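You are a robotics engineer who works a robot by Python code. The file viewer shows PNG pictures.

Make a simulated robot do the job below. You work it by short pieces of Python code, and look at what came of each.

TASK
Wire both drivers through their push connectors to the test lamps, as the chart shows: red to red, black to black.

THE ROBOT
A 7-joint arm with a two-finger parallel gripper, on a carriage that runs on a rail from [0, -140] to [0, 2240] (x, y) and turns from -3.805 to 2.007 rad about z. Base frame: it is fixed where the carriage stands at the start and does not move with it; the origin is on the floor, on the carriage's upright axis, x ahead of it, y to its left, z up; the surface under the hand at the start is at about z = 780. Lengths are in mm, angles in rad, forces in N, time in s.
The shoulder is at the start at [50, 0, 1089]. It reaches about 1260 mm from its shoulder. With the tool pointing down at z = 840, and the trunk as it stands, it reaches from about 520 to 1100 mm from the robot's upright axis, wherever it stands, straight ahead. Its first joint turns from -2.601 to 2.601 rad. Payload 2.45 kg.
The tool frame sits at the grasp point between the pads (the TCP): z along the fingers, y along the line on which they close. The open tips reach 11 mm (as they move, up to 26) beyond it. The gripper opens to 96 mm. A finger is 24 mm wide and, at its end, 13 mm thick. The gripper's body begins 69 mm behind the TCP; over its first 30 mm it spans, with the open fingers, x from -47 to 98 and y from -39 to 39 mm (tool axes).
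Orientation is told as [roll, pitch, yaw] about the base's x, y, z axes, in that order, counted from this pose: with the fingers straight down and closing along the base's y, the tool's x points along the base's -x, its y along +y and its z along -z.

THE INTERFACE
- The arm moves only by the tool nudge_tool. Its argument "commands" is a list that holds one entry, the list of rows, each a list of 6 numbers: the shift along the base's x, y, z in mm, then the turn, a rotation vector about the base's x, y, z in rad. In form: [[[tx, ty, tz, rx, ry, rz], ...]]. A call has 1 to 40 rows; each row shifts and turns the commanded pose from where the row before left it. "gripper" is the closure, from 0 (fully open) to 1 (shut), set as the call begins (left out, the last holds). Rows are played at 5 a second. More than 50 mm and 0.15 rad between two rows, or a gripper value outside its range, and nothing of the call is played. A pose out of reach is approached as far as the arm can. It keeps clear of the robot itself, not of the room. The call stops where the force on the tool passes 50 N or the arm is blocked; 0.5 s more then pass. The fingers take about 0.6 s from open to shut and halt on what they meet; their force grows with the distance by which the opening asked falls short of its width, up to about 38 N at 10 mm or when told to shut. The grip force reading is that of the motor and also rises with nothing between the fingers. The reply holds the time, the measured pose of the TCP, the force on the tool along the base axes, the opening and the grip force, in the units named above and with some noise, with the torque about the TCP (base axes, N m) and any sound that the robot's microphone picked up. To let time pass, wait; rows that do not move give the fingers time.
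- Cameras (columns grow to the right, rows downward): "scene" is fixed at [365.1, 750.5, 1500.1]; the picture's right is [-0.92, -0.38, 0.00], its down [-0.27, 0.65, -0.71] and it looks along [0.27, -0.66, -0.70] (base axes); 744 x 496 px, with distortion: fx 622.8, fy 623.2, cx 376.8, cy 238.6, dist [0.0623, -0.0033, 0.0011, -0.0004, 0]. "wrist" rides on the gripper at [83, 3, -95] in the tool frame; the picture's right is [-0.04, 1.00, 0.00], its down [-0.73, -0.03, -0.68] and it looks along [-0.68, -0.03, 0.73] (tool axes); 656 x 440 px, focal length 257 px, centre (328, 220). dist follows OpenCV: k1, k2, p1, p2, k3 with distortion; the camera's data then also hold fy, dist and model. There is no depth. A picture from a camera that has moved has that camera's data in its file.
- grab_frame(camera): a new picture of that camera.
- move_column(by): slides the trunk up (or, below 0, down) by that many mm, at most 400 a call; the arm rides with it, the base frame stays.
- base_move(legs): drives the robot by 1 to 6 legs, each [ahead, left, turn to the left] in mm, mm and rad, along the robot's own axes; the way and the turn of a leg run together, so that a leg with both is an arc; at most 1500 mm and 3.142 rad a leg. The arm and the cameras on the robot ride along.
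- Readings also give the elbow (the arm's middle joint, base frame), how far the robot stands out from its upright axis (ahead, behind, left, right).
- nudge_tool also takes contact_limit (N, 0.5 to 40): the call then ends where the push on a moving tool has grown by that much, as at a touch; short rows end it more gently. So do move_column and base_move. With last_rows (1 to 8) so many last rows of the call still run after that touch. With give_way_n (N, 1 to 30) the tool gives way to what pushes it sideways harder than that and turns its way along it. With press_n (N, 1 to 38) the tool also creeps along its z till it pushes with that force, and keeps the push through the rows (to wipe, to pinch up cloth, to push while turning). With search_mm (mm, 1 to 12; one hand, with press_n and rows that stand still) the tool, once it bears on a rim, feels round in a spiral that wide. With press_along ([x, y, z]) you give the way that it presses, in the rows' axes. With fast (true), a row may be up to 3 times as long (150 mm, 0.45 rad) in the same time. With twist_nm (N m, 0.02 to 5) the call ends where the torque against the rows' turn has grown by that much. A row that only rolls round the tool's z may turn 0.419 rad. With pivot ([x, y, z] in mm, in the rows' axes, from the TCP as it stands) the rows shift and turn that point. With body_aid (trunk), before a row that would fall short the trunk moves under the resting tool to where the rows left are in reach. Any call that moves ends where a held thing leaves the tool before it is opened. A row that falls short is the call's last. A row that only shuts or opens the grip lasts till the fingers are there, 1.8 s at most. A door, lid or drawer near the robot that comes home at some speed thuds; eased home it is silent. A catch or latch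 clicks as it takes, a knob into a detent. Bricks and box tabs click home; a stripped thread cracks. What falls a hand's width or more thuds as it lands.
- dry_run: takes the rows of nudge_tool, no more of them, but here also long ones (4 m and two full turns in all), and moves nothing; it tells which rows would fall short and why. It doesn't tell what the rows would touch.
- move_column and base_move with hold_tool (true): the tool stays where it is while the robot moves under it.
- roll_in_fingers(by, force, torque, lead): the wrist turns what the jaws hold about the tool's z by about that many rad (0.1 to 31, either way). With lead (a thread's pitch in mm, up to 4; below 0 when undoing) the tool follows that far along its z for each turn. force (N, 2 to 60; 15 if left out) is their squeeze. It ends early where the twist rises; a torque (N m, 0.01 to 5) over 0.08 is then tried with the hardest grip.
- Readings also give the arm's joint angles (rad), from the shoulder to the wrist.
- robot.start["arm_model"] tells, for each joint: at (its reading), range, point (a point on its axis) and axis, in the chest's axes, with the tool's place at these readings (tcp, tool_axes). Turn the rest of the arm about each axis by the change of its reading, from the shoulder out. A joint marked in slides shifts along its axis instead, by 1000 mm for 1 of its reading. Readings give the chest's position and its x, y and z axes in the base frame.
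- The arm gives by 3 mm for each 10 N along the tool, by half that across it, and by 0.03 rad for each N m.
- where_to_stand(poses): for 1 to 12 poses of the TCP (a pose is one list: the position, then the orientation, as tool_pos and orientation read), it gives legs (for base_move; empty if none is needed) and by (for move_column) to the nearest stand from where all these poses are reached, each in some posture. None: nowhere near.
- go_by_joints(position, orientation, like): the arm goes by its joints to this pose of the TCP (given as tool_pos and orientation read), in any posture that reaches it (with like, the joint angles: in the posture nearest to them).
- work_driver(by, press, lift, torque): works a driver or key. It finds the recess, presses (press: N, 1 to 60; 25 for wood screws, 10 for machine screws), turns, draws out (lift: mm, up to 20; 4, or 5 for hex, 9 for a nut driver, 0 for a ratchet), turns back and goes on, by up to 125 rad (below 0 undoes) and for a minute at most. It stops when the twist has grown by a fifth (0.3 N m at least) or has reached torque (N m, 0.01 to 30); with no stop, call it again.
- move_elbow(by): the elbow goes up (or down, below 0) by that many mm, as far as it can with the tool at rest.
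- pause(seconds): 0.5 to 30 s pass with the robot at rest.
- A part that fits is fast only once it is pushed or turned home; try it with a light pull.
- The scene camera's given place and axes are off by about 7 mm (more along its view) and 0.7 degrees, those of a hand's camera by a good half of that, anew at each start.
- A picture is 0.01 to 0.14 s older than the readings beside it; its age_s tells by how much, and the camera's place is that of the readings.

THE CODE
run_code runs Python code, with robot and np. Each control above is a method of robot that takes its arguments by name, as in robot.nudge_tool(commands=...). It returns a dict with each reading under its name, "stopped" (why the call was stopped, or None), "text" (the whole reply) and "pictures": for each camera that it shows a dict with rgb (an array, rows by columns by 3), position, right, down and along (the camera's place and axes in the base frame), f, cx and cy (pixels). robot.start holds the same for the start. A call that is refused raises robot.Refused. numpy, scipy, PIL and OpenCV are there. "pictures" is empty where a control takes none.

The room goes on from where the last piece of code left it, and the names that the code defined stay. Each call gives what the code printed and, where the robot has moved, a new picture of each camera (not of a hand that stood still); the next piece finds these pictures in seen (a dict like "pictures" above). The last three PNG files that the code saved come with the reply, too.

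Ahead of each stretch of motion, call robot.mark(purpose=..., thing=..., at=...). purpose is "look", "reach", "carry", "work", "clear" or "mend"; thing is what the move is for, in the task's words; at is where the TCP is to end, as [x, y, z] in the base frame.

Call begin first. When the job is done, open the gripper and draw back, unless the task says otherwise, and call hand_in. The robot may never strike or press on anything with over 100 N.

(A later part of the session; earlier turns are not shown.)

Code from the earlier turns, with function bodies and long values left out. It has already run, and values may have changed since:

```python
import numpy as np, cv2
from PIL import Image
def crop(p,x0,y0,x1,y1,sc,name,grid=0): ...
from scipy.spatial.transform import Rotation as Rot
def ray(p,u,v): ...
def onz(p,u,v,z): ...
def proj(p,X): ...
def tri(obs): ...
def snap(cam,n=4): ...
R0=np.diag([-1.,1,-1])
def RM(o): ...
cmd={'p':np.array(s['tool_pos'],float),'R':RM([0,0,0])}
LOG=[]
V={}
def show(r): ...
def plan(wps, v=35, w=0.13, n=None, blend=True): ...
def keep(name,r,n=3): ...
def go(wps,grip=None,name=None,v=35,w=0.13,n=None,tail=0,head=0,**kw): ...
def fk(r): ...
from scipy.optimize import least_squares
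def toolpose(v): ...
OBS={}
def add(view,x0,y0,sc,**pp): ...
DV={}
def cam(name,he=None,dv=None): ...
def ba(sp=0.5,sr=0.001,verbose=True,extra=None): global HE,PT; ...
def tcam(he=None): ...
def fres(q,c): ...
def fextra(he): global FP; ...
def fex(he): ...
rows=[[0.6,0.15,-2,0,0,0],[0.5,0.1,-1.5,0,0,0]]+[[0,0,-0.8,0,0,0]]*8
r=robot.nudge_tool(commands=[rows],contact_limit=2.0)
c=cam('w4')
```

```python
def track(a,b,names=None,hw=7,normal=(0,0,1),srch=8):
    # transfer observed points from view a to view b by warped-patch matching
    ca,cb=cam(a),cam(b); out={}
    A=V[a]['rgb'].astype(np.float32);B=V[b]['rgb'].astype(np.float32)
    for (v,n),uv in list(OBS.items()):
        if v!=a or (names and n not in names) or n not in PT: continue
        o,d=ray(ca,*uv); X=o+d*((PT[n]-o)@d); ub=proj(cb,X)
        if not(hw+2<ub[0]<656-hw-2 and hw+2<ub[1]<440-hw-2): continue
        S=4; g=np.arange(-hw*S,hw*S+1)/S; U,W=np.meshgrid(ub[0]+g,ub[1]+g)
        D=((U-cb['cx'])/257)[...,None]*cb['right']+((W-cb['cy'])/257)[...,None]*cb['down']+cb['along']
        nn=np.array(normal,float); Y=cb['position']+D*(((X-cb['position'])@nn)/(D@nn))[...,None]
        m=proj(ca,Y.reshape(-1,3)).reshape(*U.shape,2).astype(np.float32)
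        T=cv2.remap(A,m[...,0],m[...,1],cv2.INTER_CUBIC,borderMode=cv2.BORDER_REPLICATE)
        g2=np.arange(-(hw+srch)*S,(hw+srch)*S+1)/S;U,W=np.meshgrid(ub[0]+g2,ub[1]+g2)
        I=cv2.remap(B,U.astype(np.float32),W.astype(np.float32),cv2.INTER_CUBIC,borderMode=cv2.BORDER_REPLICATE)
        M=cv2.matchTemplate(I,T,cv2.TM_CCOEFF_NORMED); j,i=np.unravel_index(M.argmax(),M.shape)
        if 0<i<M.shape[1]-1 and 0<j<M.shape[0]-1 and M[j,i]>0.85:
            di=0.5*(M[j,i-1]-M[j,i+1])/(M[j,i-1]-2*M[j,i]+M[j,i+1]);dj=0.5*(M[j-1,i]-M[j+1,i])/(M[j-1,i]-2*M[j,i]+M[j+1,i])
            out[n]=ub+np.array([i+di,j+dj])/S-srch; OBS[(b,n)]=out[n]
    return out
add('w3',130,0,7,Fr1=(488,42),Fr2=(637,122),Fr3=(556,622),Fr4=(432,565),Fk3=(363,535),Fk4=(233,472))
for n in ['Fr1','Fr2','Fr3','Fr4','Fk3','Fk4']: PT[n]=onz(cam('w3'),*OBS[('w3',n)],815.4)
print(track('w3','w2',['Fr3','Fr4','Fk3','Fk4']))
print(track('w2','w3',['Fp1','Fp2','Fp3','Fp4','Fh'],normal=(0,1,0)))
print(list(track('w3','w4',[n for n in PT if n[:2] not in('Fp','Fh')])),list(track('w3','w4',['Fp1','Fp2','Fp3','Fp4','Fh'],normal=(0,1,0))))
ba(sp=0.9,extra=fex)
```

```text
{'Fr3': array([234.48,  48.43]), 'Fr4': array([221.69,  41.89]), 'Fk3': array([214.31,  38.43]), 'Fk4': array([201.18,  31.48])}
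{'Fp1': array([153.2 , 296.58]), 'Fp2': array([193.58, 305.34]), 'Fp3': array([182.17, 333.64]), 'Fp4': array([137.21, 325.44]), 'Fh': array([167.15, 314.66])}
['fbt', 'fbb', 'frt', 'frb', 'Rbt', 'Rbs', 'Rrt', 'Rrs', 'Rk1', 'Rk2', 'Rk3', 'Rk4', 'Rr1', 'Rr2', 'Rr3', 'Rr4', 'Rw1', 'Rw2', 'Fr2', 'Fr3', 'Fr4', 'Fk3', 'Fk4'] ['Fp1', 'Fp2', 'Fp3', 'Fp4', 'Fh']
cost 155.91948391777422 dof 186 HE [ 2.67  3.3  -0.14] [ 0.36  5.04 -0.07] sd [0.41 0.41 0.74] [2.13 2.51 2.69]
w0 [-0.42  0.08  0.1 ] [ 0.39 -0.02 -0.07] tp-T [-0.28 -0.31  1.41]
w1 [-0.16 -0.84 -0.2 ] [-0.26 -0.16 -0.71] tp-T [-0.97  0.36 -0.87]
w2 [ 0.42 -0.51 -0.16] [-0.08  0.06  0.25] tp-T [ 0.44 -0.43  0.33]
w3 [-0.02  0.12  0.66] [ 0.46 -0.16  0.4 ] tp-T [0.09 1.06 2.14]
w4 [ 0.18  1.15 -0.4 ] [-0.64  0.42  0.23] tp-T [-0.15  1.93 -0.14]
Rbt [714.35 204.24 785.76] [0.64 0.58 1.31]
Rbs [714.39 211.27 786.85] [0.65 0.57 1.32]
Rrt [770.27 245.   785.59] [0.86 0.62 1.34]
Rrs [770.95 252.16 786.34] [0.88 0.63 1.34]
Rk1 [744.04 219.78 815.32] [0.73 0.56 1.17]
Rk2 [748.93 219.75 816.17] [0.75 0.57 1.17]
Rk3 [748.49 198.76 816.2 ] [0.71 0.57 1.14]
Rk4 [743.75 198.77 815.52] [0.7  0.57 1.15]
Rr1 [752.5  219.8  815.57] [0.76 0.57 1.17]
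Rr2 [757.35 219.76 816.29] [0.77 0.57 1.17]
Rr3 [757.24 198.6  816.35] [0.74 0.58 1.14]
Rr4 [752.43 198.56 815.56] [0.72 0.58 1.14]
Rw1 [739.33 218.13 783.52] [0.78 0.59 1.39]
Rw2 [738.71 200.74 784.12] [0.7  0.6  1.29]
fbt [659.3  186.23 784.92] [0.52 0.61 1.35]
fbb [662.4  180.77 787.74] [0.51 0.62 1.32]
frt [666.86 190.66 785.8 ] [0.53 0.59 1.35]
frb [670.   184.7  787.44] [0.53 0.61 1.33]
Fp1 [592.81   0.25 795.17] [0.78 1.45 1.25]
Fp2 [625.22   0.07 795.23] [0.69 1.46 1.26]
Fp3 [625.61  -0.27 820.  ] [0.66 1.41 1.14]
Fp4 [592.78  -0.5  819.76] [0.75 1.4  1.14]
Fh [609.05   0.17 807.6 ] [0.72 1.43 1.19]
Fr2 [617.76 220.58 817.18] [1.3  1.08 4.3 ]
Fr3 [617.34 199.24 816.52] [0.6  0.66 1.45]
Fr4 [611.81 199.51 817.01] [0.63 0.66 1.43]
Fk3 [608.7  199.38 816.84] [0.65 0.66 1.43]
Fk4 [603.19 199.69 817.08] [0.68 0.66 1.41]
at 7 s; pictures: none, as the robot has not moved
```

```python
def blob(p,u,v,rad=13):
    im=cv2.resize(p['rgb'][int(v)-rad:int(v)+rad+1,int(u)-rad-3:int(u)+rad+4],None,fx=10,fy=10,interpolation=cv2.INTER_CUBIC)
    return im
L=[('w0',152,263),('w0',489,254),('w1',251,229),('w1',386,226),('w2',261,229),('w2',377,226)]
ims=[blob(V[k],u,v) for k,u,v in L]
Image.fromarray(np.vstack([np.hstack(ims[0::2]),np.hstack(ims[1::2])])).save('a.png')
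def onx(c,u,v,x):
    o,d=ray(c,u,v); return o+d*(x-o[0])/d[0]
for (k,u,v),im in zip(L,ims):
    g=cv2.GaussianBlur(im.mean(2),(0,0),4); c0=np.median(g[115:155,145:185]); ring=np.median(np.r_[g[30:45,150:180].ravel(),g[225:240,150:180].ravel()])
    m=(g<(c0+ring)/2).astype(np.uint8); m=cv2.morphologyEx(m,cv2.MORPH_OPEN,np.ones((25,25),np.uint8)); n,lab=cv2.connectedComponents(m); mm=(lab==lab[115,150]).astype(np.uint8)
    e=cv2.fitEllipse(max(cv2.findContours(mm,0,1)[0],key=len))
    uu,vv=u-16+(e[0][0]+.5)/10-.5,v-13+(e[0][1]+.5)/10-.5
    print(k,V[k]['width'],round(uu,2),round(vv,2),np.array(e[1])/10,onx(tcam(),uu,vv,13))
```

```text
w0 96.1 151.78 261.99 [13.56 25.28] [ 13.   -60.89 -35.67]
w0 96.1 488.6 254.16 [14.94 25.19] [ 13.    60.68 -35.99]
w1 28.9 251.46 229.92 [12.55 19.67] [ 13.   -27.33 -20.34]
w1 28.9 386.9 226.31 [13.33 18.93] [ 13.    27.55 -20.48]
w2 20.9 261.02 229.5 [12.87 19.67] [ 13.   -23.42 -20.25]
w2 20.9 376.64 226.18 [12.96 19.14] [ 13.    23.48 -20.24]
at 7 s; pictures: a.png
```

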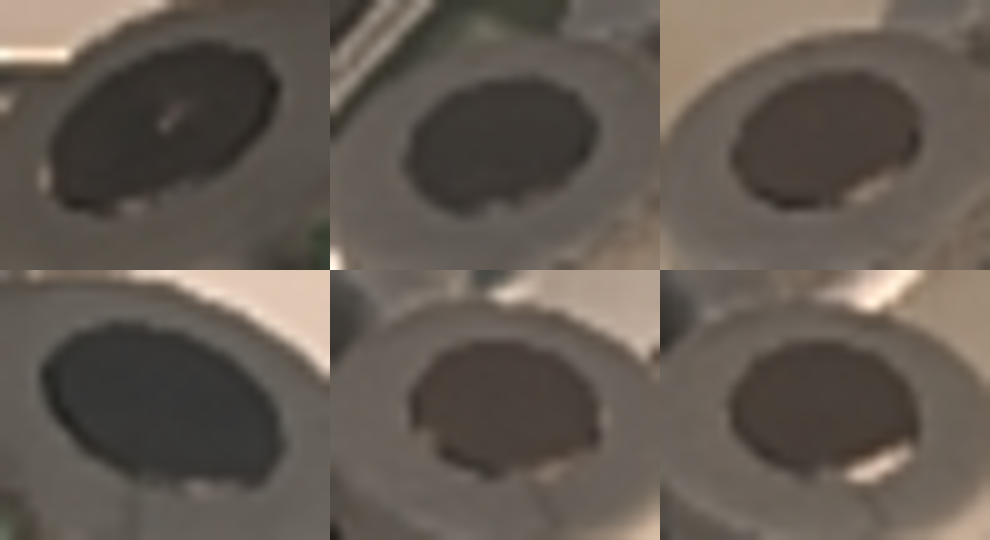

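```python
cmd['p']=np.array([678.6,161.85,812.6])
r=go([(cmd['p']+[-0.3,-0.4,-0.6],None)],grip=1.0,tail=3,name='w5')
c=cam('w5'); print(c['t'],fk(r))
crop(V['w5'],265,115,385,245,8,'a.png',10)
```

```text
t 8.6 pos [677.3, 163.4, 812.1] ori [-0.003, -0.001, -1.086] F [-0.2, 0.6, 1.3] T [0.02, 0.01, -0.03] w 7.8 g 37.9 stop None | cmd [678.3  161.45 812.  ]
   > mean force: [0.15, -0.1, 1.12]
   > joints allow a turn about the tool's z of: [1.571, -4.363]
[677.55 161.52 812.31] [677.13 163.25 812.7 ]
at 9 s; pictures: scene, wrist, a.png
```

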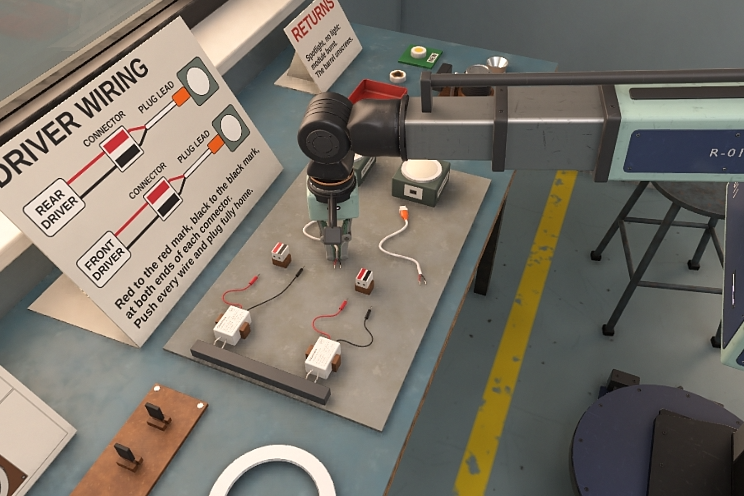

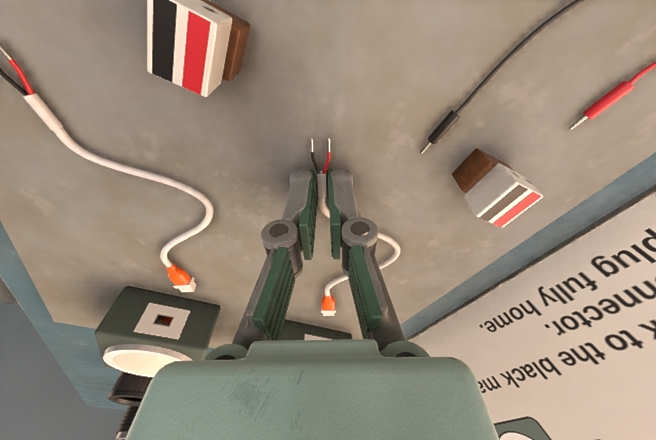

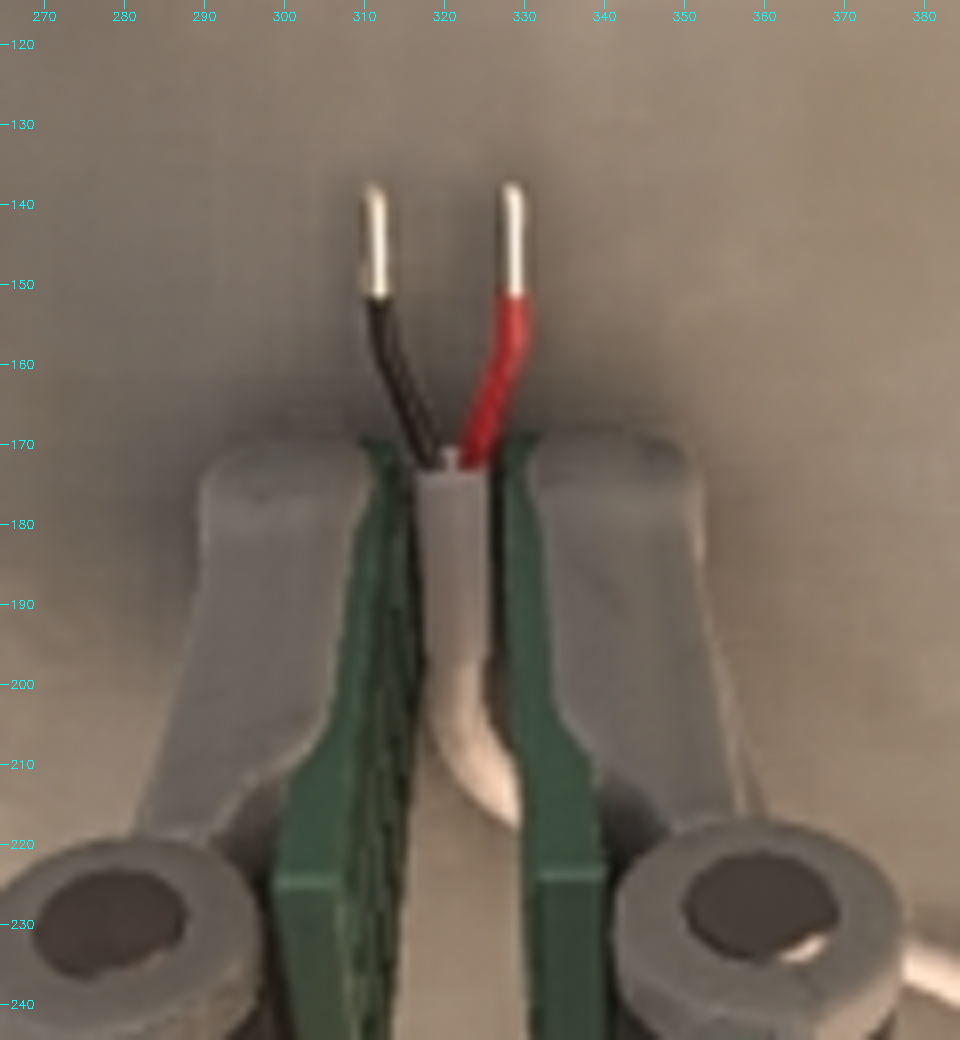

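```python
def onp(c,u,v,ax,val):
    o,d=ray(c,u,v); return o+d*(val-o[ax])/d[ax]
def uvc(x0,y0,sc,X,Y): return x0+X/sc-.5,y0+Y/sc-.5
c=cam('w3')
for n,a,x in [('top +y',(645,601),741.6),('bot +y',(538,494),741.6),('top -y',(402,808),741.6),('bot -y',(326,697),741.6),('hole k',(633,558),746.4),('hole r',(711,601),755),('wood top',(505,506),739),('wood bot',(406,409),739)]:
    print(n,onp(c,*uvc(410,75,6,*a),0,x))
c=cam('w0')
for n,a,x in [('hole k',(264,602),746.1),('hole r',(233,706),754.8)]: print(n,onp(c,*uvc(455,5,12,*a),0,x),onp(c,*uvc(455,5,12,*a),1,198.3))
c=cam('w3')
for n,a in [('F corner +y+x',(680,125)),('F corner -y+x',(598,641)),('F corner -y-x',(195,462))]: print(n,onp(c,*uvc(130,0,7,*a),2,816.5))
print('F hole r',onp(c,*uvc(130,0,7,628,38),0,615),onp(c,*uvc(130,0,7,628,38),1,221))
print('F bot',onp(c,*uvc(130,0,7,775,92),0,619.5),onp(c,*uvc(130,0,7,697,545),0,619.2))
tc=tcam()
for n,a in dict(bt=(375,185),bb=(379,297),rt=(512,181),rb=(515,294),sh=(451,466)).items(): print(n,onp(tc,*uvc(265,115,8,*a),2,24.6))
crop(V['w5'],135,0,265,110,8,'a.png',10)
```

```text
top +y [741.6  220.46 815.81]
bot +y [741.6  220.35 800.26]
top -y [741.6  198.57 815.39]
bot -y [741.6  198.3  800.04]
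hole k [746.4  220.89 807.2 ]
hole r [755.   220.89 807.38]
wood top [739.   218.73 801.55]
wood bot [739.   218.27 784.03]
hole k [746.1  198.24 806.86] [746.12 198.3  806.73]
hole r [754.8  197.39 808.66] [755.21 198.3  806.78]
F corner +y+x [619.19 221.11 816.5 ]
F corner -y+x [619.32 199.23 816.5 ]
F corner -y-x [601.36 199.12 816.5 ]
F hole r [615.   221.83 810.12] [613.75 221.   805.62]
F bot [619.5  221.43 802.73] [619.2  199.24 799.37]
bt [30.74 -3.48 24.6 ]
bb [23.29 -3.84 24.6 ]
rt [30.66  4.87 24.6 ]
rb [23.15  4.78 24.6 ]
sh [10.67  0.01 24.6 ]
at 9 s; pictures: a.png
```

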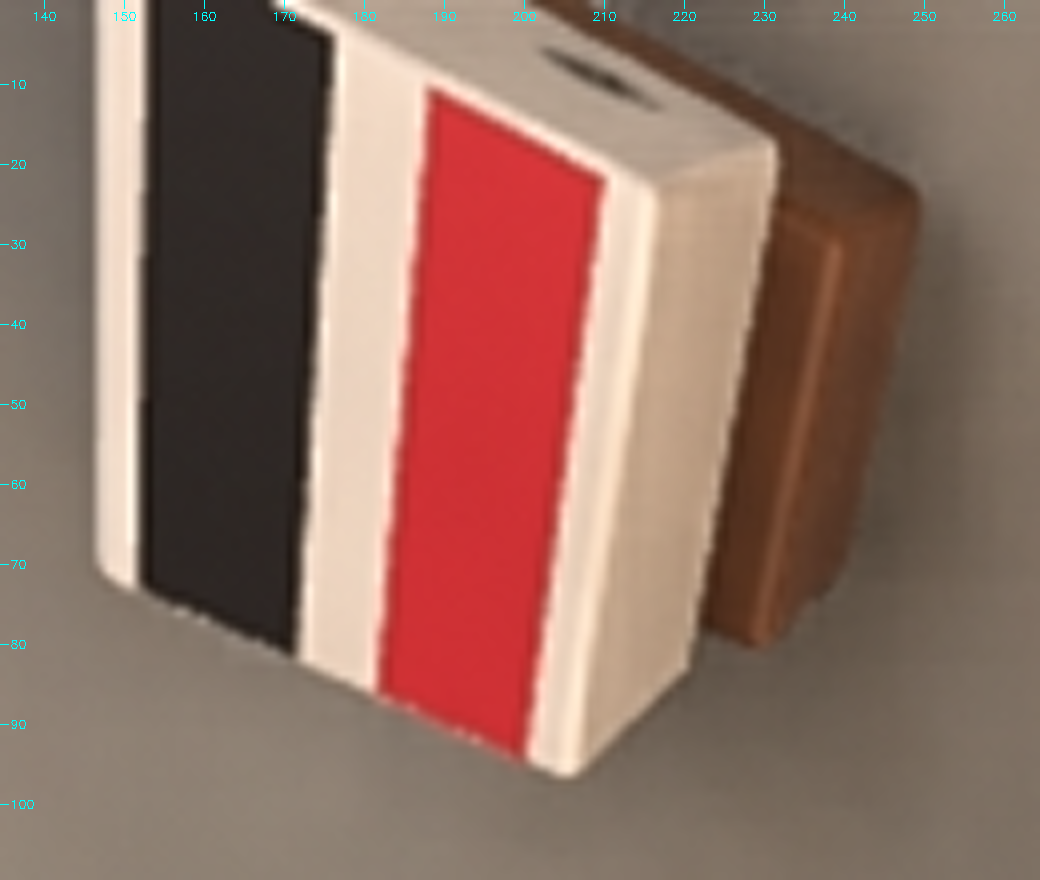

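```python
robot.mark(purpose='carry',thing='rear plug lead, wire end',at=[750.5,159,832.3])
r=go([(cmd['p']+[2,-0.5,14],None),([710,159,834],RM([0,0,-1.3])),([750.5,159,832.5],RM([0,0,-1.546]))],v=18,w=0.1,tail=1,name='w6')
c=cam('w6'); print(c['t'],fk(r))
crop(V['w6'],265,80,385,200,8,'a.png',10)
```

```text
t 10.6 pos [748.3, 160.8, 832.1] ori [0.001, 0.001, -1.544] F [0.3, -0.2, -0.4] T [0.02, 0.0, -0.03] w 7.8 g 37.5 stop None | cmd [750.5 159.  832.5]
   > joints allow a turn about the tool's z of: [1.222, -4.712]
[749.21 159.   832.71] [748.9  160.57 833.08]
at 11 s; pictures: scene, wrist, a.png
```

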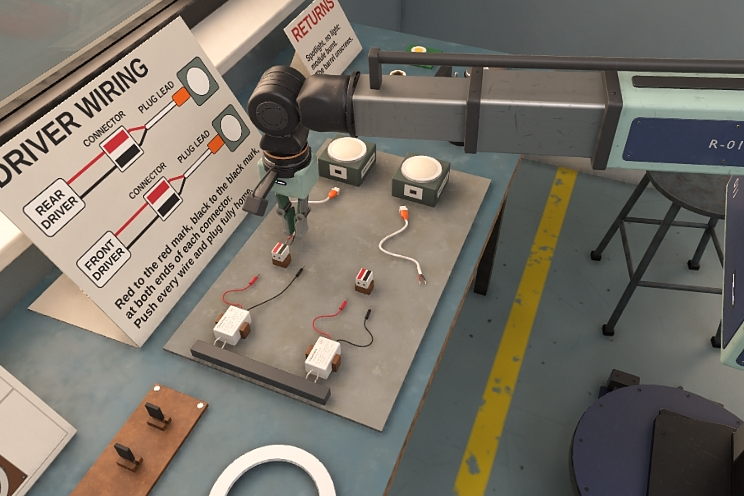

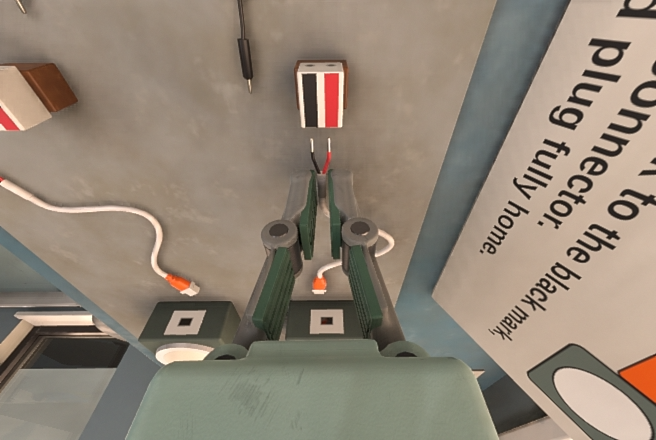

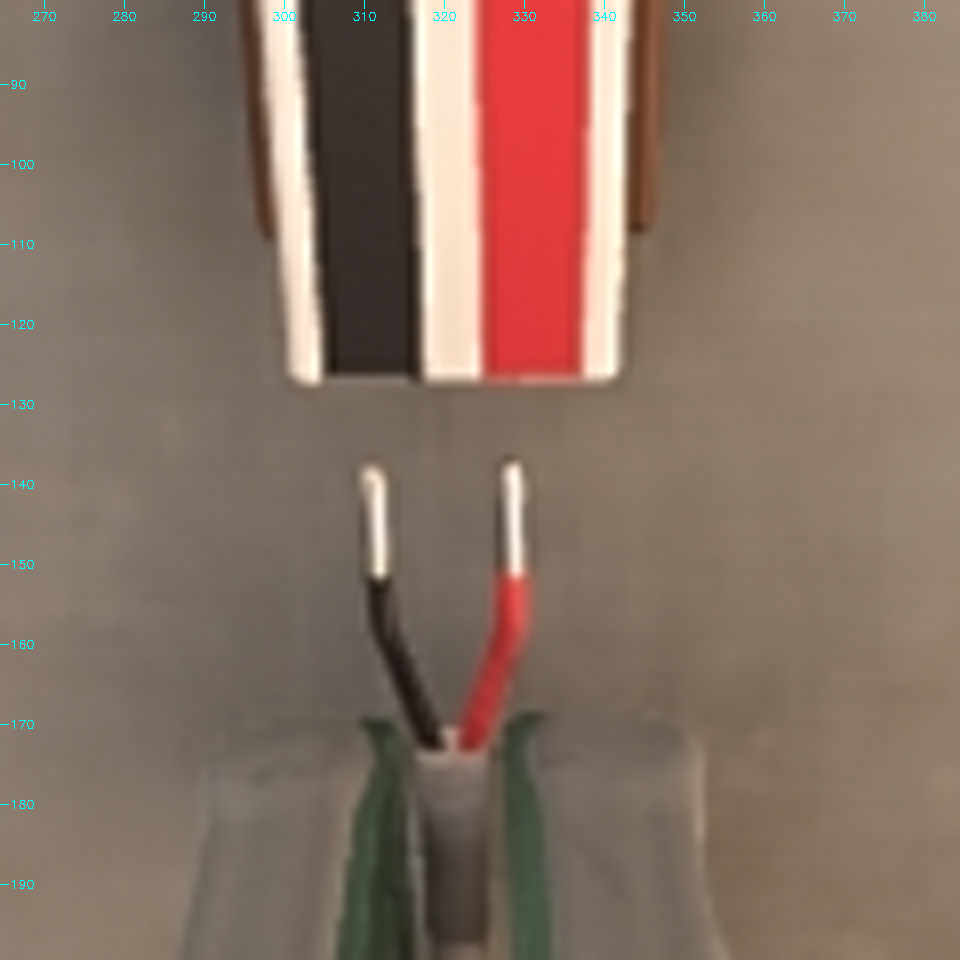

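```python
crop(V['w6'],280,50,360,140,12,'a.png',10)
crop(V['w6'],130,260,380,350,5,'b.png',10)
crop(V['w6'],215,25,275,105,10,'c.png',10)
```

```text
at 11 s; pictures: a.png, b.png, c.png
```

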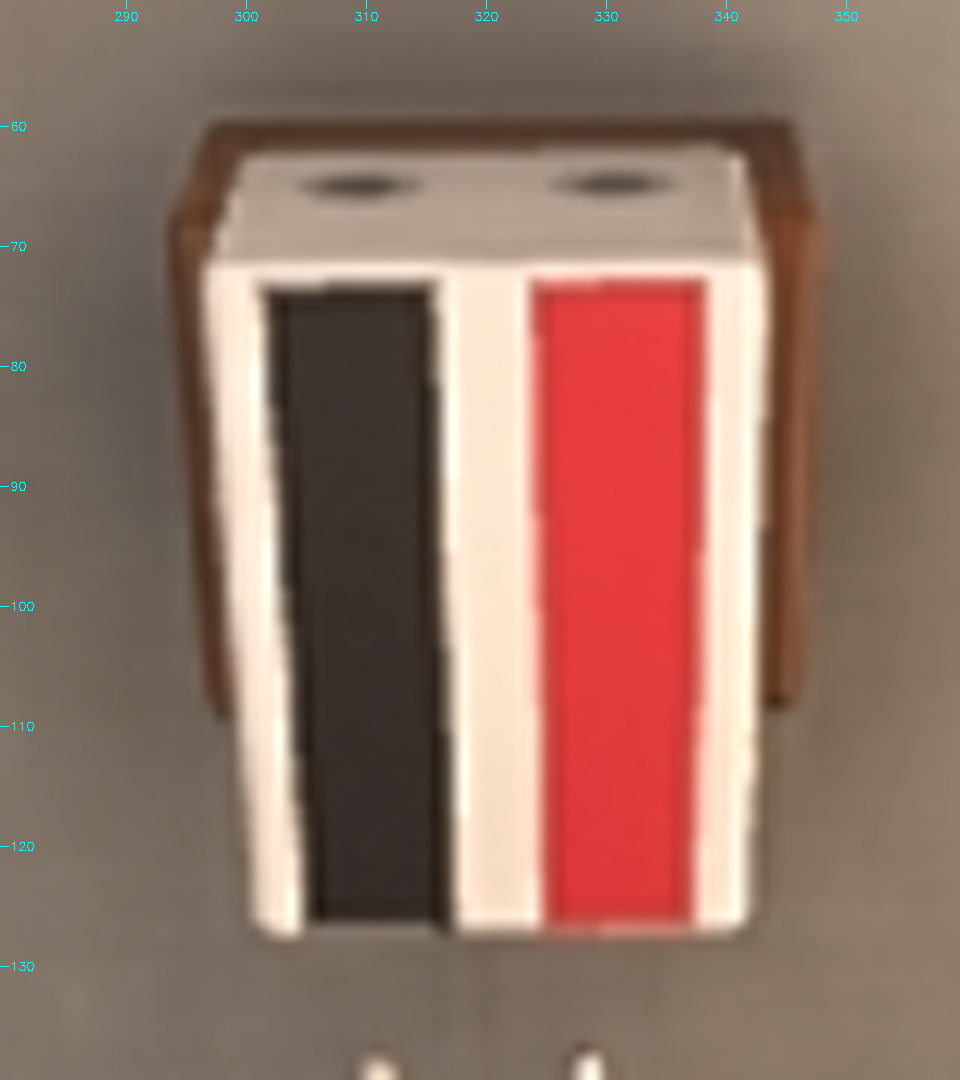

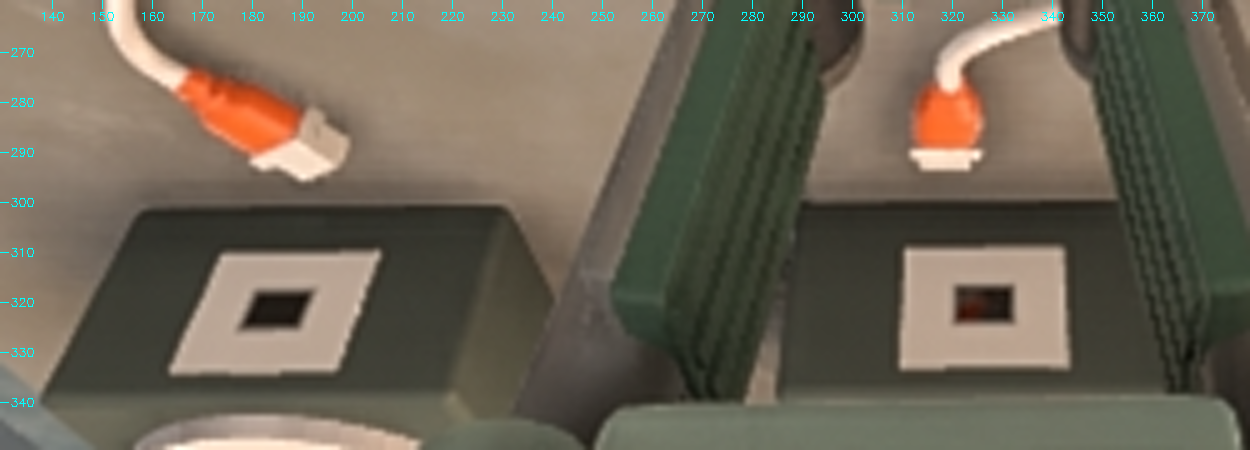

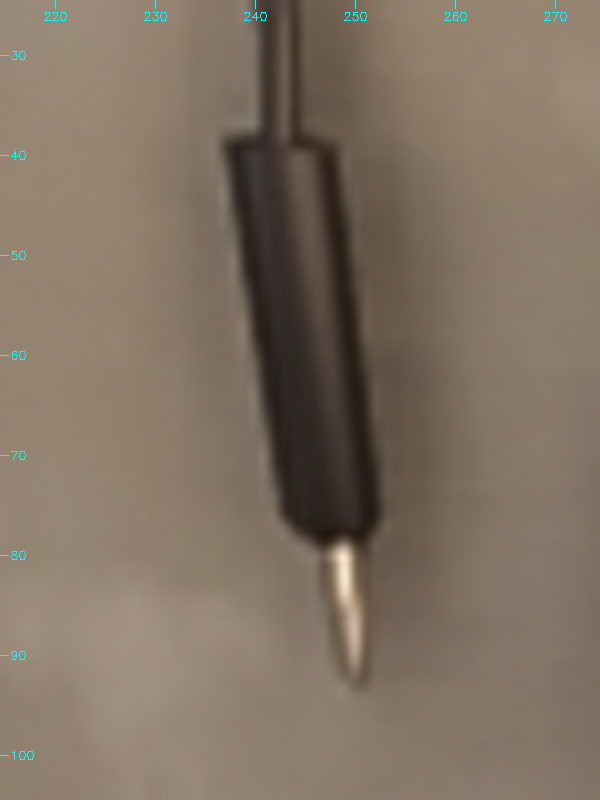

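```python
add('w6',280,50,12,Rk1=(259,287),Rk2=(438,282),Rk3=(455,926),Rk4=(305,927),Rr1=(530,282),Rr2=(708,280),Rr3=(694,925),Rr4=(543,928),Rhk=(360,186),Rhr=(614,184))
add('w3',410,75,6,Rhk=(633,558),Rhr=(711,601))
add('w6',215,25,10,Rbt=(358,688))
add('w6',130,260,5,Fp1=(219,253),Fp2=(382,250),Fp3=(338,372),Fp4=(168,375),Fh=(277,309),Rp1=(904,247),Rp2=(1065,245),Rp3=(1071,368),Rp4=(899,369),Rh=(984,304))
for k in V:
    t,Rt=toolpose(V[k]); Rm=RM(V[k]['to'])@R0
    V[k]['T']=((t+V[k]['tp'])/2,Rot.from_matrix([Rt,Rm]).mean().as_matrix())
ba(sp=0.5,extra=fex)
c=cam('w6')
for n in ['Rk1','Rk2','Rk3','Rk4','Rr1','Rr2','Rr3','Rr4','Rhk','Rhr']: print(n,c['Rt'].T@(PT[n]-c['t']))
print(c['t'],c['t']+c['Rt']@[30.7,0.68,24.6])
```

```text
cost 201.57544021546886 dof 221 HE [ 2.81  2.8  -0.27] [-2.46  4.91 -2.69] sd [0.38 0.34 0.7 ] [1.62 1.83 2.36]
w0 [-0.31  0.14  0.01] [ 0.5   0.25 -0.09] tp-T [-0.14 -0.15  0.71]
w1 [ 0.07 -0.54 -0.03] [-0.12 -0.36 -0.94] tp-T [-0.48  0.18 -0.43]
w2 [-0.01  0.04 -0.2 ] [0.06 0.01 0.93] tp-T [ 0.22 -0.21  0.16]
w3 [-0.15 -0.06 -0.1 ] [ 0.49 -0.02 -0.03] tp-T [0.05 0.53 1.07]
w4 [0.17 0.53 0.01] [-0.41  0.42 -0.05] tp-T [-0.07  0.96 -0.07]
w6 [ 0.23 -0.11  0.31] [-0.65  0.05  0.38] tp-T [-0.45  0.9  -0.3 ]
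Rbt [713.5  205.11 787.55] [0.33 0.37 0.87]
Rbs [713.7  212.04 788.3 ] [0.37 0.38 0.94]
Rrt [769.27 245.72 787.12] [0.52 0.42 0.96]
Rrs [769.91 252.85 787.89] [0.53 0.42 0.96]
Rk1 [742.81 220.55 816.96] [0.38 0.37 0.84]
Rk2 [748.35 220.5  817.1 ] [0.39 0.38 0.84]
Rk3 [748.05 199.54 817.02] [0.37 0.38 0.83]
Rk4 [742.79 199.65 816.92] [0.36 0.38 0.83]
Rr1 [751.42 220.57 817.  ] [0.4  0.38 0.84]
Rr2 [756.92 220.5  817.11] [0.41 0.39 0.85]
Rr3 [756.79 199.43 817.17] [0.39 0.39 0.84]
Rr4 [751.47 199.46 816.9 ] [0.38 0.39 0.83]
Rw1 [738.58 218.91 784.91] [0.52 0.39 1.04]
Rw2 [738.   201.62 785.5 ] [0.4  0.4  0.93]
fbt [659.07 186.96 786.05] [0.31 0.44 1.02]
fbb [662.16 181.53 788.84] [0.3  0.44 1.  ]
frt [666.57 191.38 786.95] [0.31 0.42 1.02]
frb [669.72 185.46 788.57] [0.31 0.43 1.  ]
Fp1 [593.53   2.34 796.16] [0.59 0.92 0.92]
Fp2 [625.66   1.03 795.48] [0.53 0.92 0.92]
Fp3 [625.99   0.93 820.34] [0.5  0.89 0.86]
Fp4 [593.31   0.74 820.16] [0.57 0.9  0.86]
Fh [609.52   1.45 808.  ] [0.54 0.91 0.89]
Rp1 [732.89   1.59 795.7 ] [0.53 1.3  1.1 ]
Rp2 [765.83  -0.11 794.65] [0.61 1.37 1.14]
Rp3 [765.76   0.61 819.97] [0.58 1.31 1.02]
Rp4 [733.06   1.11 820.23] [0.51 1.24 0.99]
Rh [749.21   0.22 807.18] [0.55 1.31 1.06]
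Fr2 [617.55 220.93 818.  ] [1.2 1.  4.2]
Fr3 [617.24 199.77 817.46] [0.42 0.55 1.23]
Fr4 [611.74 200.02 817.93] [0.46 0.55 1.21]
Fk3 [608.65 199.89 817.74] [0.48 0.55 1.21]
Fk4 [603.18 200.17 817.97] [0.52 0.54 1.19]
Rhk [745.56 221.59 808.5 ] [0.39 0.38 0.86]
Rhr [754.14 221.6  808.69] [0.41 0.39 0.87]
Rk1 [60.86 -4.57 15.9 ]
Rk2 [60.67  0.97 15.75]
Rk3 [39.72  0.11 15.79]
Rk4 [39.98 -5.14 15.9 ]
Rr1 [60.66  4.04 15.85]
Rr2 [60.44  9.53 15.74]
Rr3 [39.39  8.86 15.63]
Rr4 [39.55  3.54 15.9 ]
Rhk [61.82 -1.78 24.36]
Rhr [61.6   6.79 24.16]
[748.98 159.79 832.72] [748.84 190.55 808.19]
at 11 s; pictures: none, as the robot has not moved
```

```python
robot.mark(purpose='work',thing='rear plug lead into rear connector',at=[750,175.5,832.5])
def feed(rows,name=None,**kw):
    rows=[list(map(float,list(x)+[0]*(6-len(x)))) for x in rows]
    off=cmd['p']-np.array(LOG[-1]['tool_pos']); p0=cmd['p'].copy()
    r=robot.nudge_tool(commands=[rows],**kw); LOG.append(r)
    cmd['p']=p0+np.sum(rows,0)[:3]
    for x in rows: cmd['R']=Rot.from_rotvec(x[3:]).as_matrix()@cmd['R']
    if r['stopped']:
        d=np.array([x for x in rows if np.any(x[:3])][-1][:3]); d/=np.linalg.norm(d)
        cmd['p']=cmd['p']+d*((np.array(r['tool_pos'])-cmd['p'])@d)
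    show(r)
    if name: keep(name,r)
    return r
_keep=keep
def keep(name,r,n=3):
    v=_keep(name,r,n); t,Rt=toolpose(v); Rm=RM(v['to'])@R0
    v['T']=((t+v['tp'])/2,Rot.from_matrix([Rt,Rm]).mean().as_matrix()); return v
r=feed([[1.2,2.5,-0.2],[0,2.5,0]]+[[0,1.2,0]]*10,name='w7',contact_limit=4)
crop(V['w7'],265,80,385,200,8,'a.png',10)
```

```text
t 13.1 pos [750.7, 170.0, 831.8] ori [0.003, -0.002, -1.544] F [0.4, -2.6, -1.0] T [-0.04, 0.02, -0.01] w 7.8 g 37.7 stop stopped in row 10: the force on the tool changed by as much as was asked; the commanded pose now lies on the row's line, as far along as the tool got | cmd [751.7 170.  832.3]
   > joints allow a turn about the tool's z of: [1.222, -4.712]
   > stopped in row 10: the force on the tool changed by as much as was asked; the commanded pose now lies on the row's line, as far along as the tool got
at 13 s; pictures: scene, wrist, a.png
```

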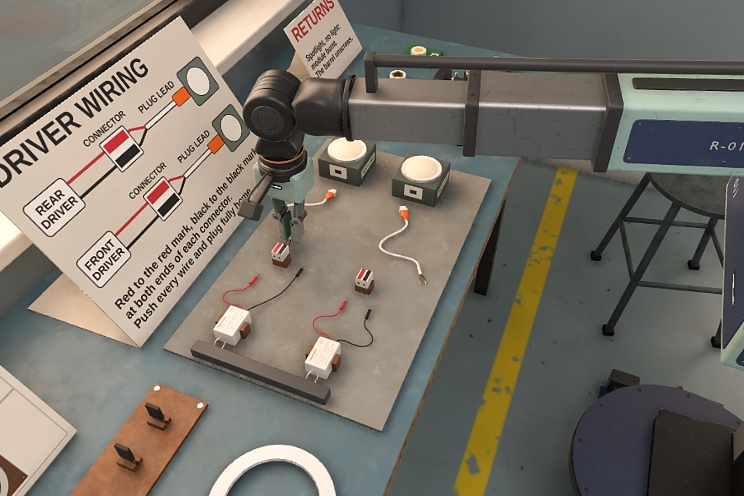

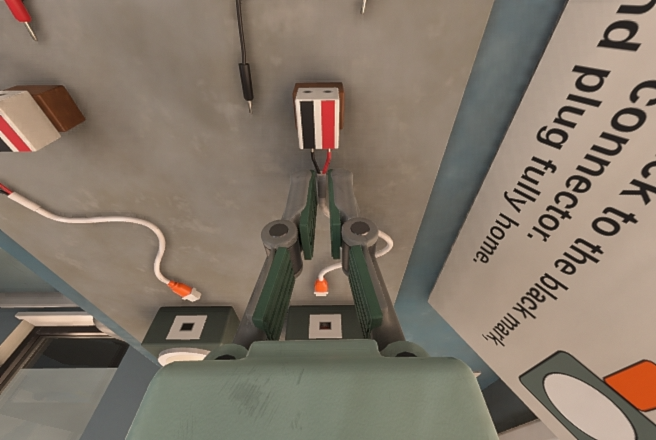

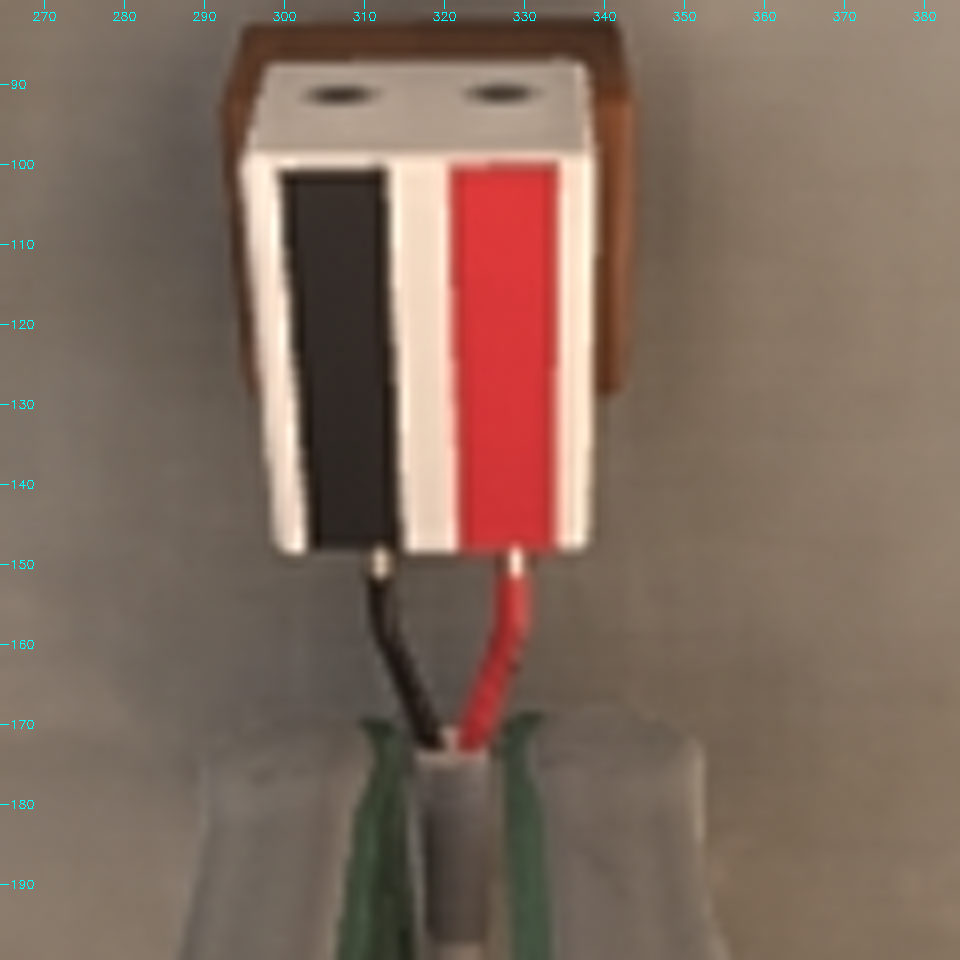

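```python
def pnp(name,sp=0.6,sr=0.001):
    ns=[n for (v,n) in OBS if v==name and n in PT]; X=np.array([PT[n] for n in ns]); uv=np.array([OBS[(name,n)] for n in ns])
    o=least_squares(lambda d:np.r_[d[:3]/sp,d[3:]/sr,((proj(cam(name,dv=d),X)-uv)/0.3).ravel()],np.zeros(6),x_scale='jac',loss='soft_l1')
    DV[name]=o.x; print(name,'n',len(ns),'rms px',round(np.sqrt(np.mean(o.fun[6:]**2))*0.3,2),'dv',o.x[:3],'t',cam(name)['t']); return cam(name)
RM8=['Rk1','Rk2','Rk3','Rk4','Rr1','Rr2','Rr3','Rr4']
track('w6','w7',RM8+['Rbt'],hw=4);track('w6','w7',['Rhk','Rhr'],hw=4,normal=(0,1,0))
c=pnp('w7')
near=np.mean([PT[n] for n in ['Rk3','Rk4','Rr3','Rr4']],0); far=np.mean([PT[n] for n in ['Rk1','Rk2','Rr1','Rr2']],0)
H=np.array([near[0],near[1]-0.7,808.6]); print(H,c['Rt'].T@(H-c['t']))
tc=tcam()
for n,a in dict(bb=(381,577),rb=(516,575)).items(): print(n,onp(tc,*uvc(265,80,8,*a),2,24.1))
for n,a in dict(bt=(373,465),bb=(379,577),rt=(512,461),rb=(515,575)).items(): print(n,onp(tc,*uvc(265,80,8,*a),2,24.1))
S=snap('scene',4); crop(S,255,215,315,275,14,'a.png',10)
```

```text
w7 n 10 rms px 0.26 dv [-0.01 -0.15 -0.32] t [750.47 169.43 831.82]
[749.77 198.82 808.6 ] [29.44  0.05 23.18]
bb [23.59 -3.68 24.1 ]
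rb [23.39  4.84 24.1 ]
bt [31.02 -3.59 24.1 ]
bb [23.59 -3.81 24.1 ]
rt [30.95  4.85 24.1 ]
rb [23.4   4.78 24.1 ]
at 13 s; pictures: a.png
```

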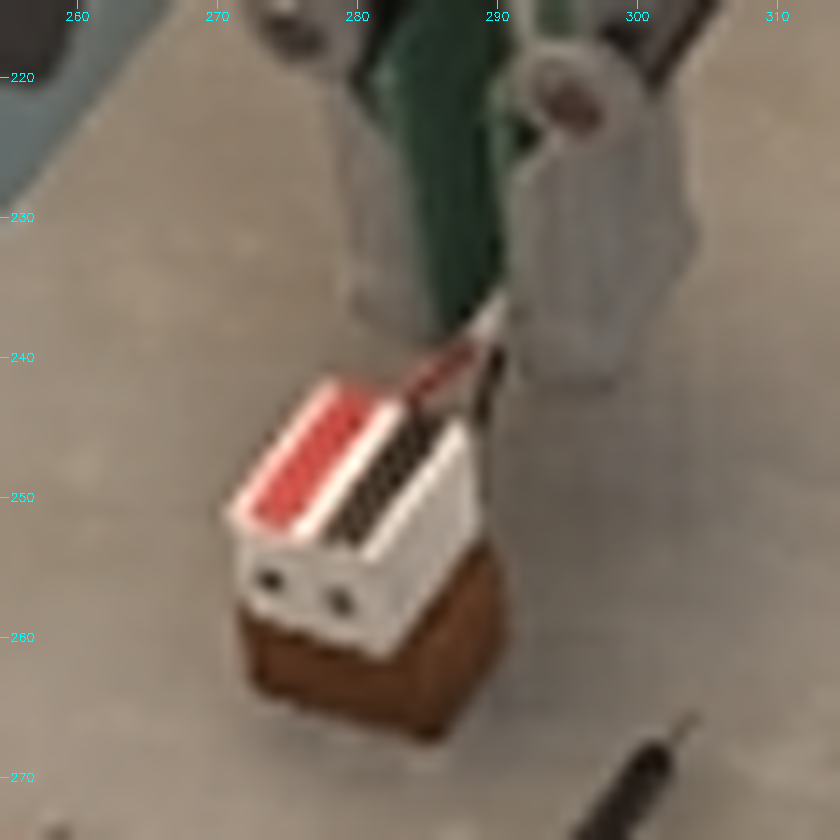

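```python
r=feed([[-0.5,0.8,0.5]]+[[0,1.0,0]]*8+[[0,0,0]]*2,name='w8',contact_limit=10)
track('w7','w8',RM8+['Rbt'],hw=4);track('w7','w8',['Rhk','Rhr'],hw=4,normal=(0,1,0))
c=pnp('w8');print(c['Rt'].T@(H-c['t']))
crop(V['w8'],265,80,385,200,8,'a.png',10)
```

```text
t 15.2 pos [750.3, 170.5, 832.1] ori [0.002, -0.011, -1.552] F [1.8, -6.0, 0.7] T [-0.12, -0.02, -0.04] w 7.8 g 37.7 stop stopped in row 8: the force on the tool changed by as much as was asked; the commanded pose now lies on the row's line, as far along as the tool got | cmd [751.2 170.5 832.8]
   > joints allow a turn about the tool's z of: [1.222, -4.712]
   > stopped in row 8: the force on the tool changed by as much as was asked; the commanded pose now lies on the row's line, as far along as the tool got
w8 n 10 rms px 0.21 dv [-0.42  0.27  0.17] t [750.01 169.83 832.15]
[29.21  0.29 23.28]
at 15 s; pictures: scene, wrist, a.png
```

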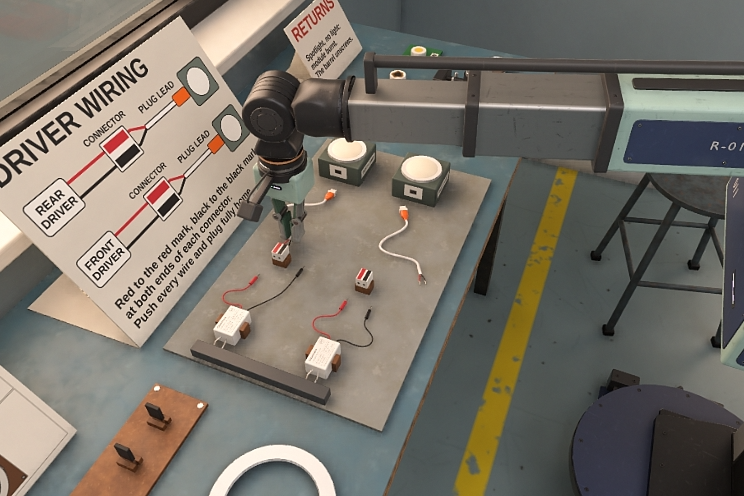

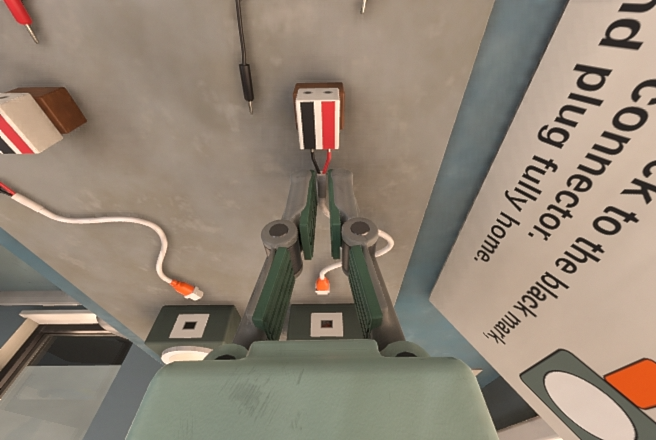

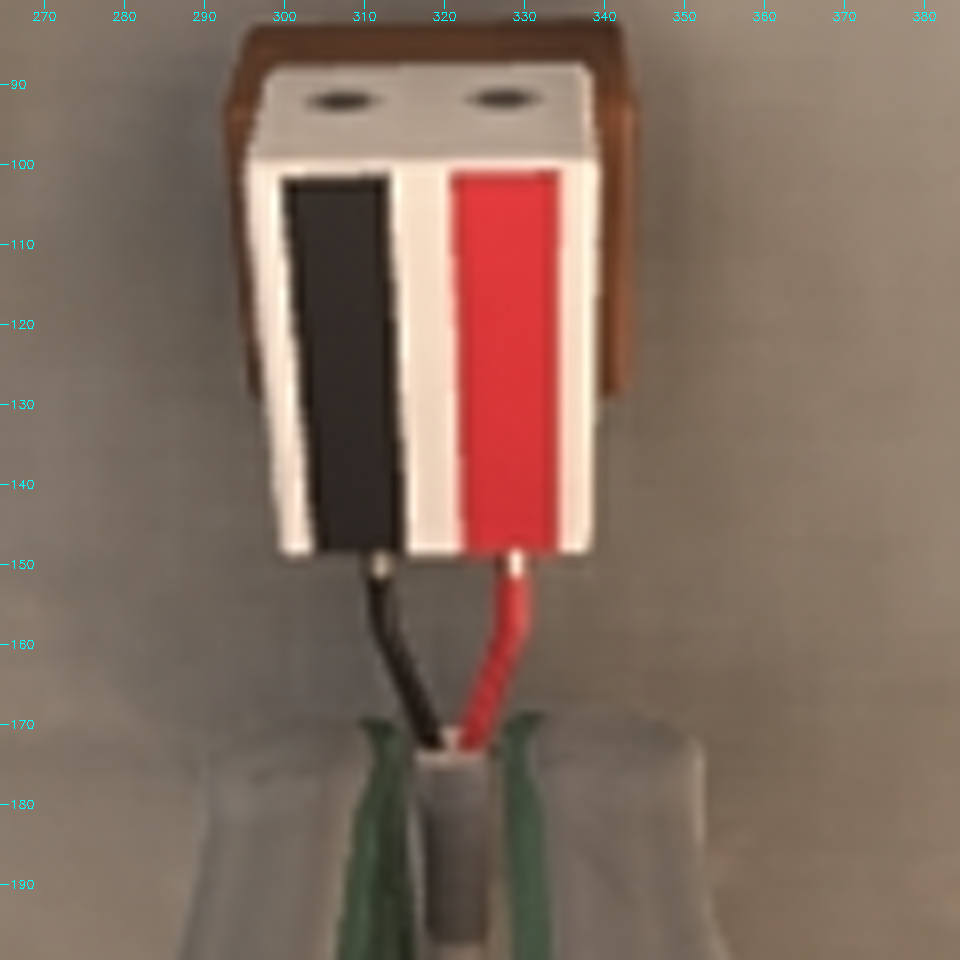

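```python
r=robot.nudge_tool(commands=[[[0.]*6]*3],press_n=20,search_mm=2,press_along=[0,1,0]); LOG.append(r); show(r)
keep('w9',r)
track('w8','w9',RM8+['Rbt'],hw=4);track('w8','w9',['Rhk','Rhr'],hw=4,normal=(0,1,0))
c=pnp('w9');print(c['Rt'].T@(H-c['t']))
crop(V['w9'],265,80,385,200,8,'a.png',10)
```

```text
t 33.0 pos [749.2, 190.1, 839.4] ori [-0.025, -0.161, -1.535] F [0.6, -5.4, 1.3] T [-0.17, -0.05, -0.03] w 7.8 g 37.6 stop stopped in row 3: it sank and bears again, or is held from two sides; the commanded pose is now the measured one | cmd [751.2 170.5 832.8]
   > mean force: [0.14, -9.84, 1.0]
   > joints allow a turn about the tool's z of: [1.047, -4.712]
   > the tool went since the first touch: [0.4, 20.4, 7.9]
   > stopped in row 3: it sank and bears again, or is held from two sides; the commanded pose is now the measured one
w9 n 8 rms px 0.54 dv [0.35 0.38 0.26] t [750.55 190.22 840.08]
[13.53  0.28 29.71]
at 33 s; pictures: scene, wrist, a.png
```

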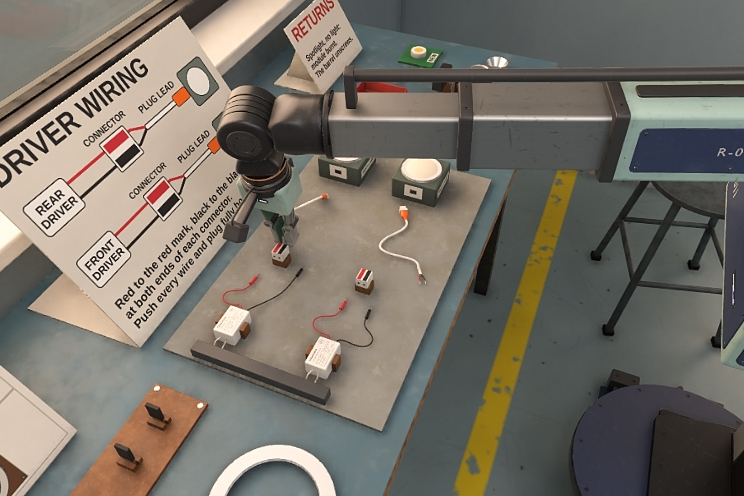

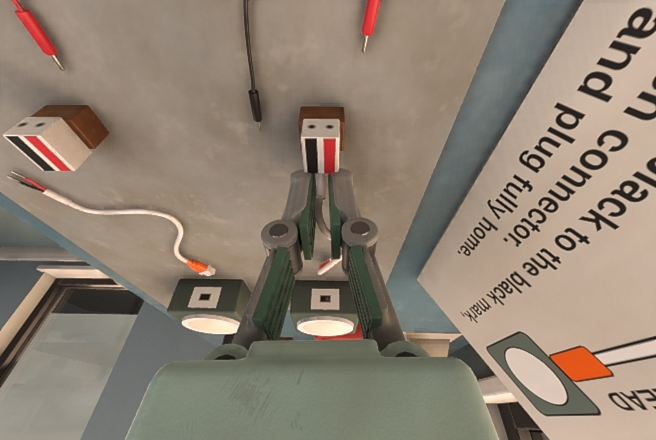

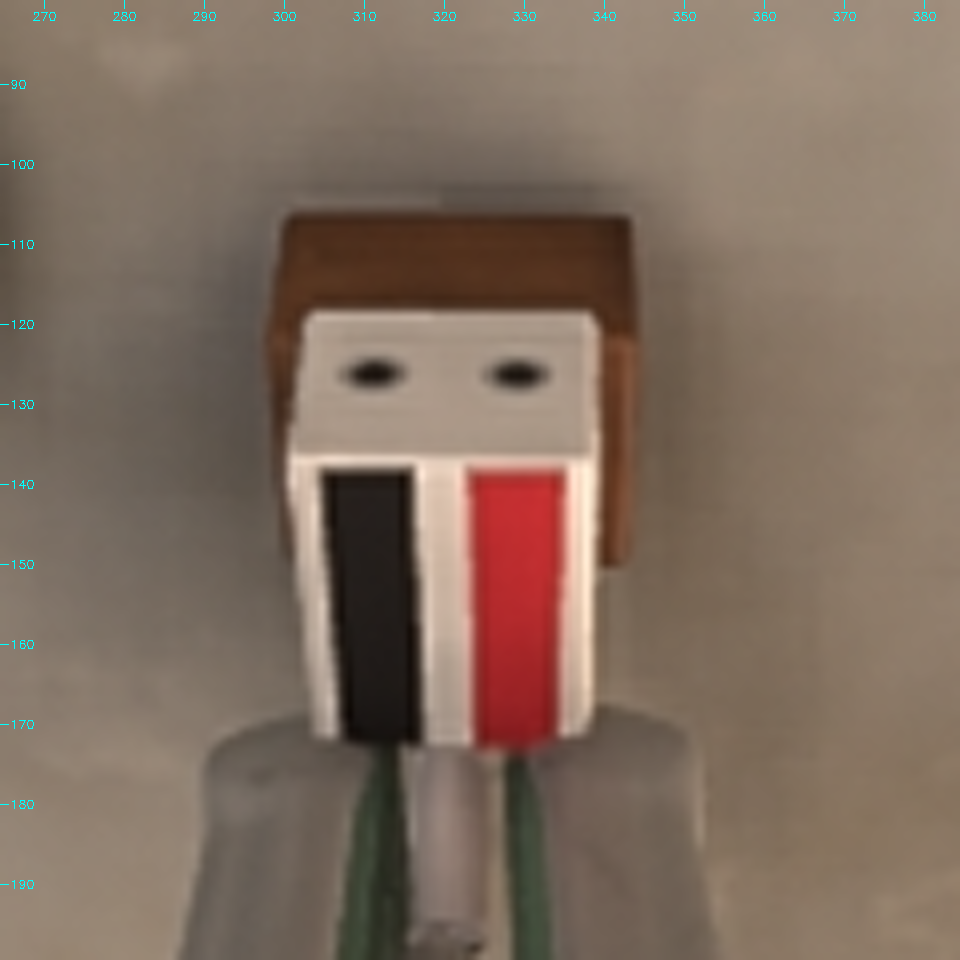

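```python
cmd['p']=np.array(r['tool_pos'],float); cmd['R']=RM(r['orientation'])
S=snap('scene',6); crop(S,250,180,340,275,11,'a.png',10)
crop(V['w9'],280,155,370,285,8,'b.png',10)
crop(V['w8'],280,155,370,285,8,'c.png',10)
```

```text
at 33 s; pictures: a.png, b.png, c.png
```

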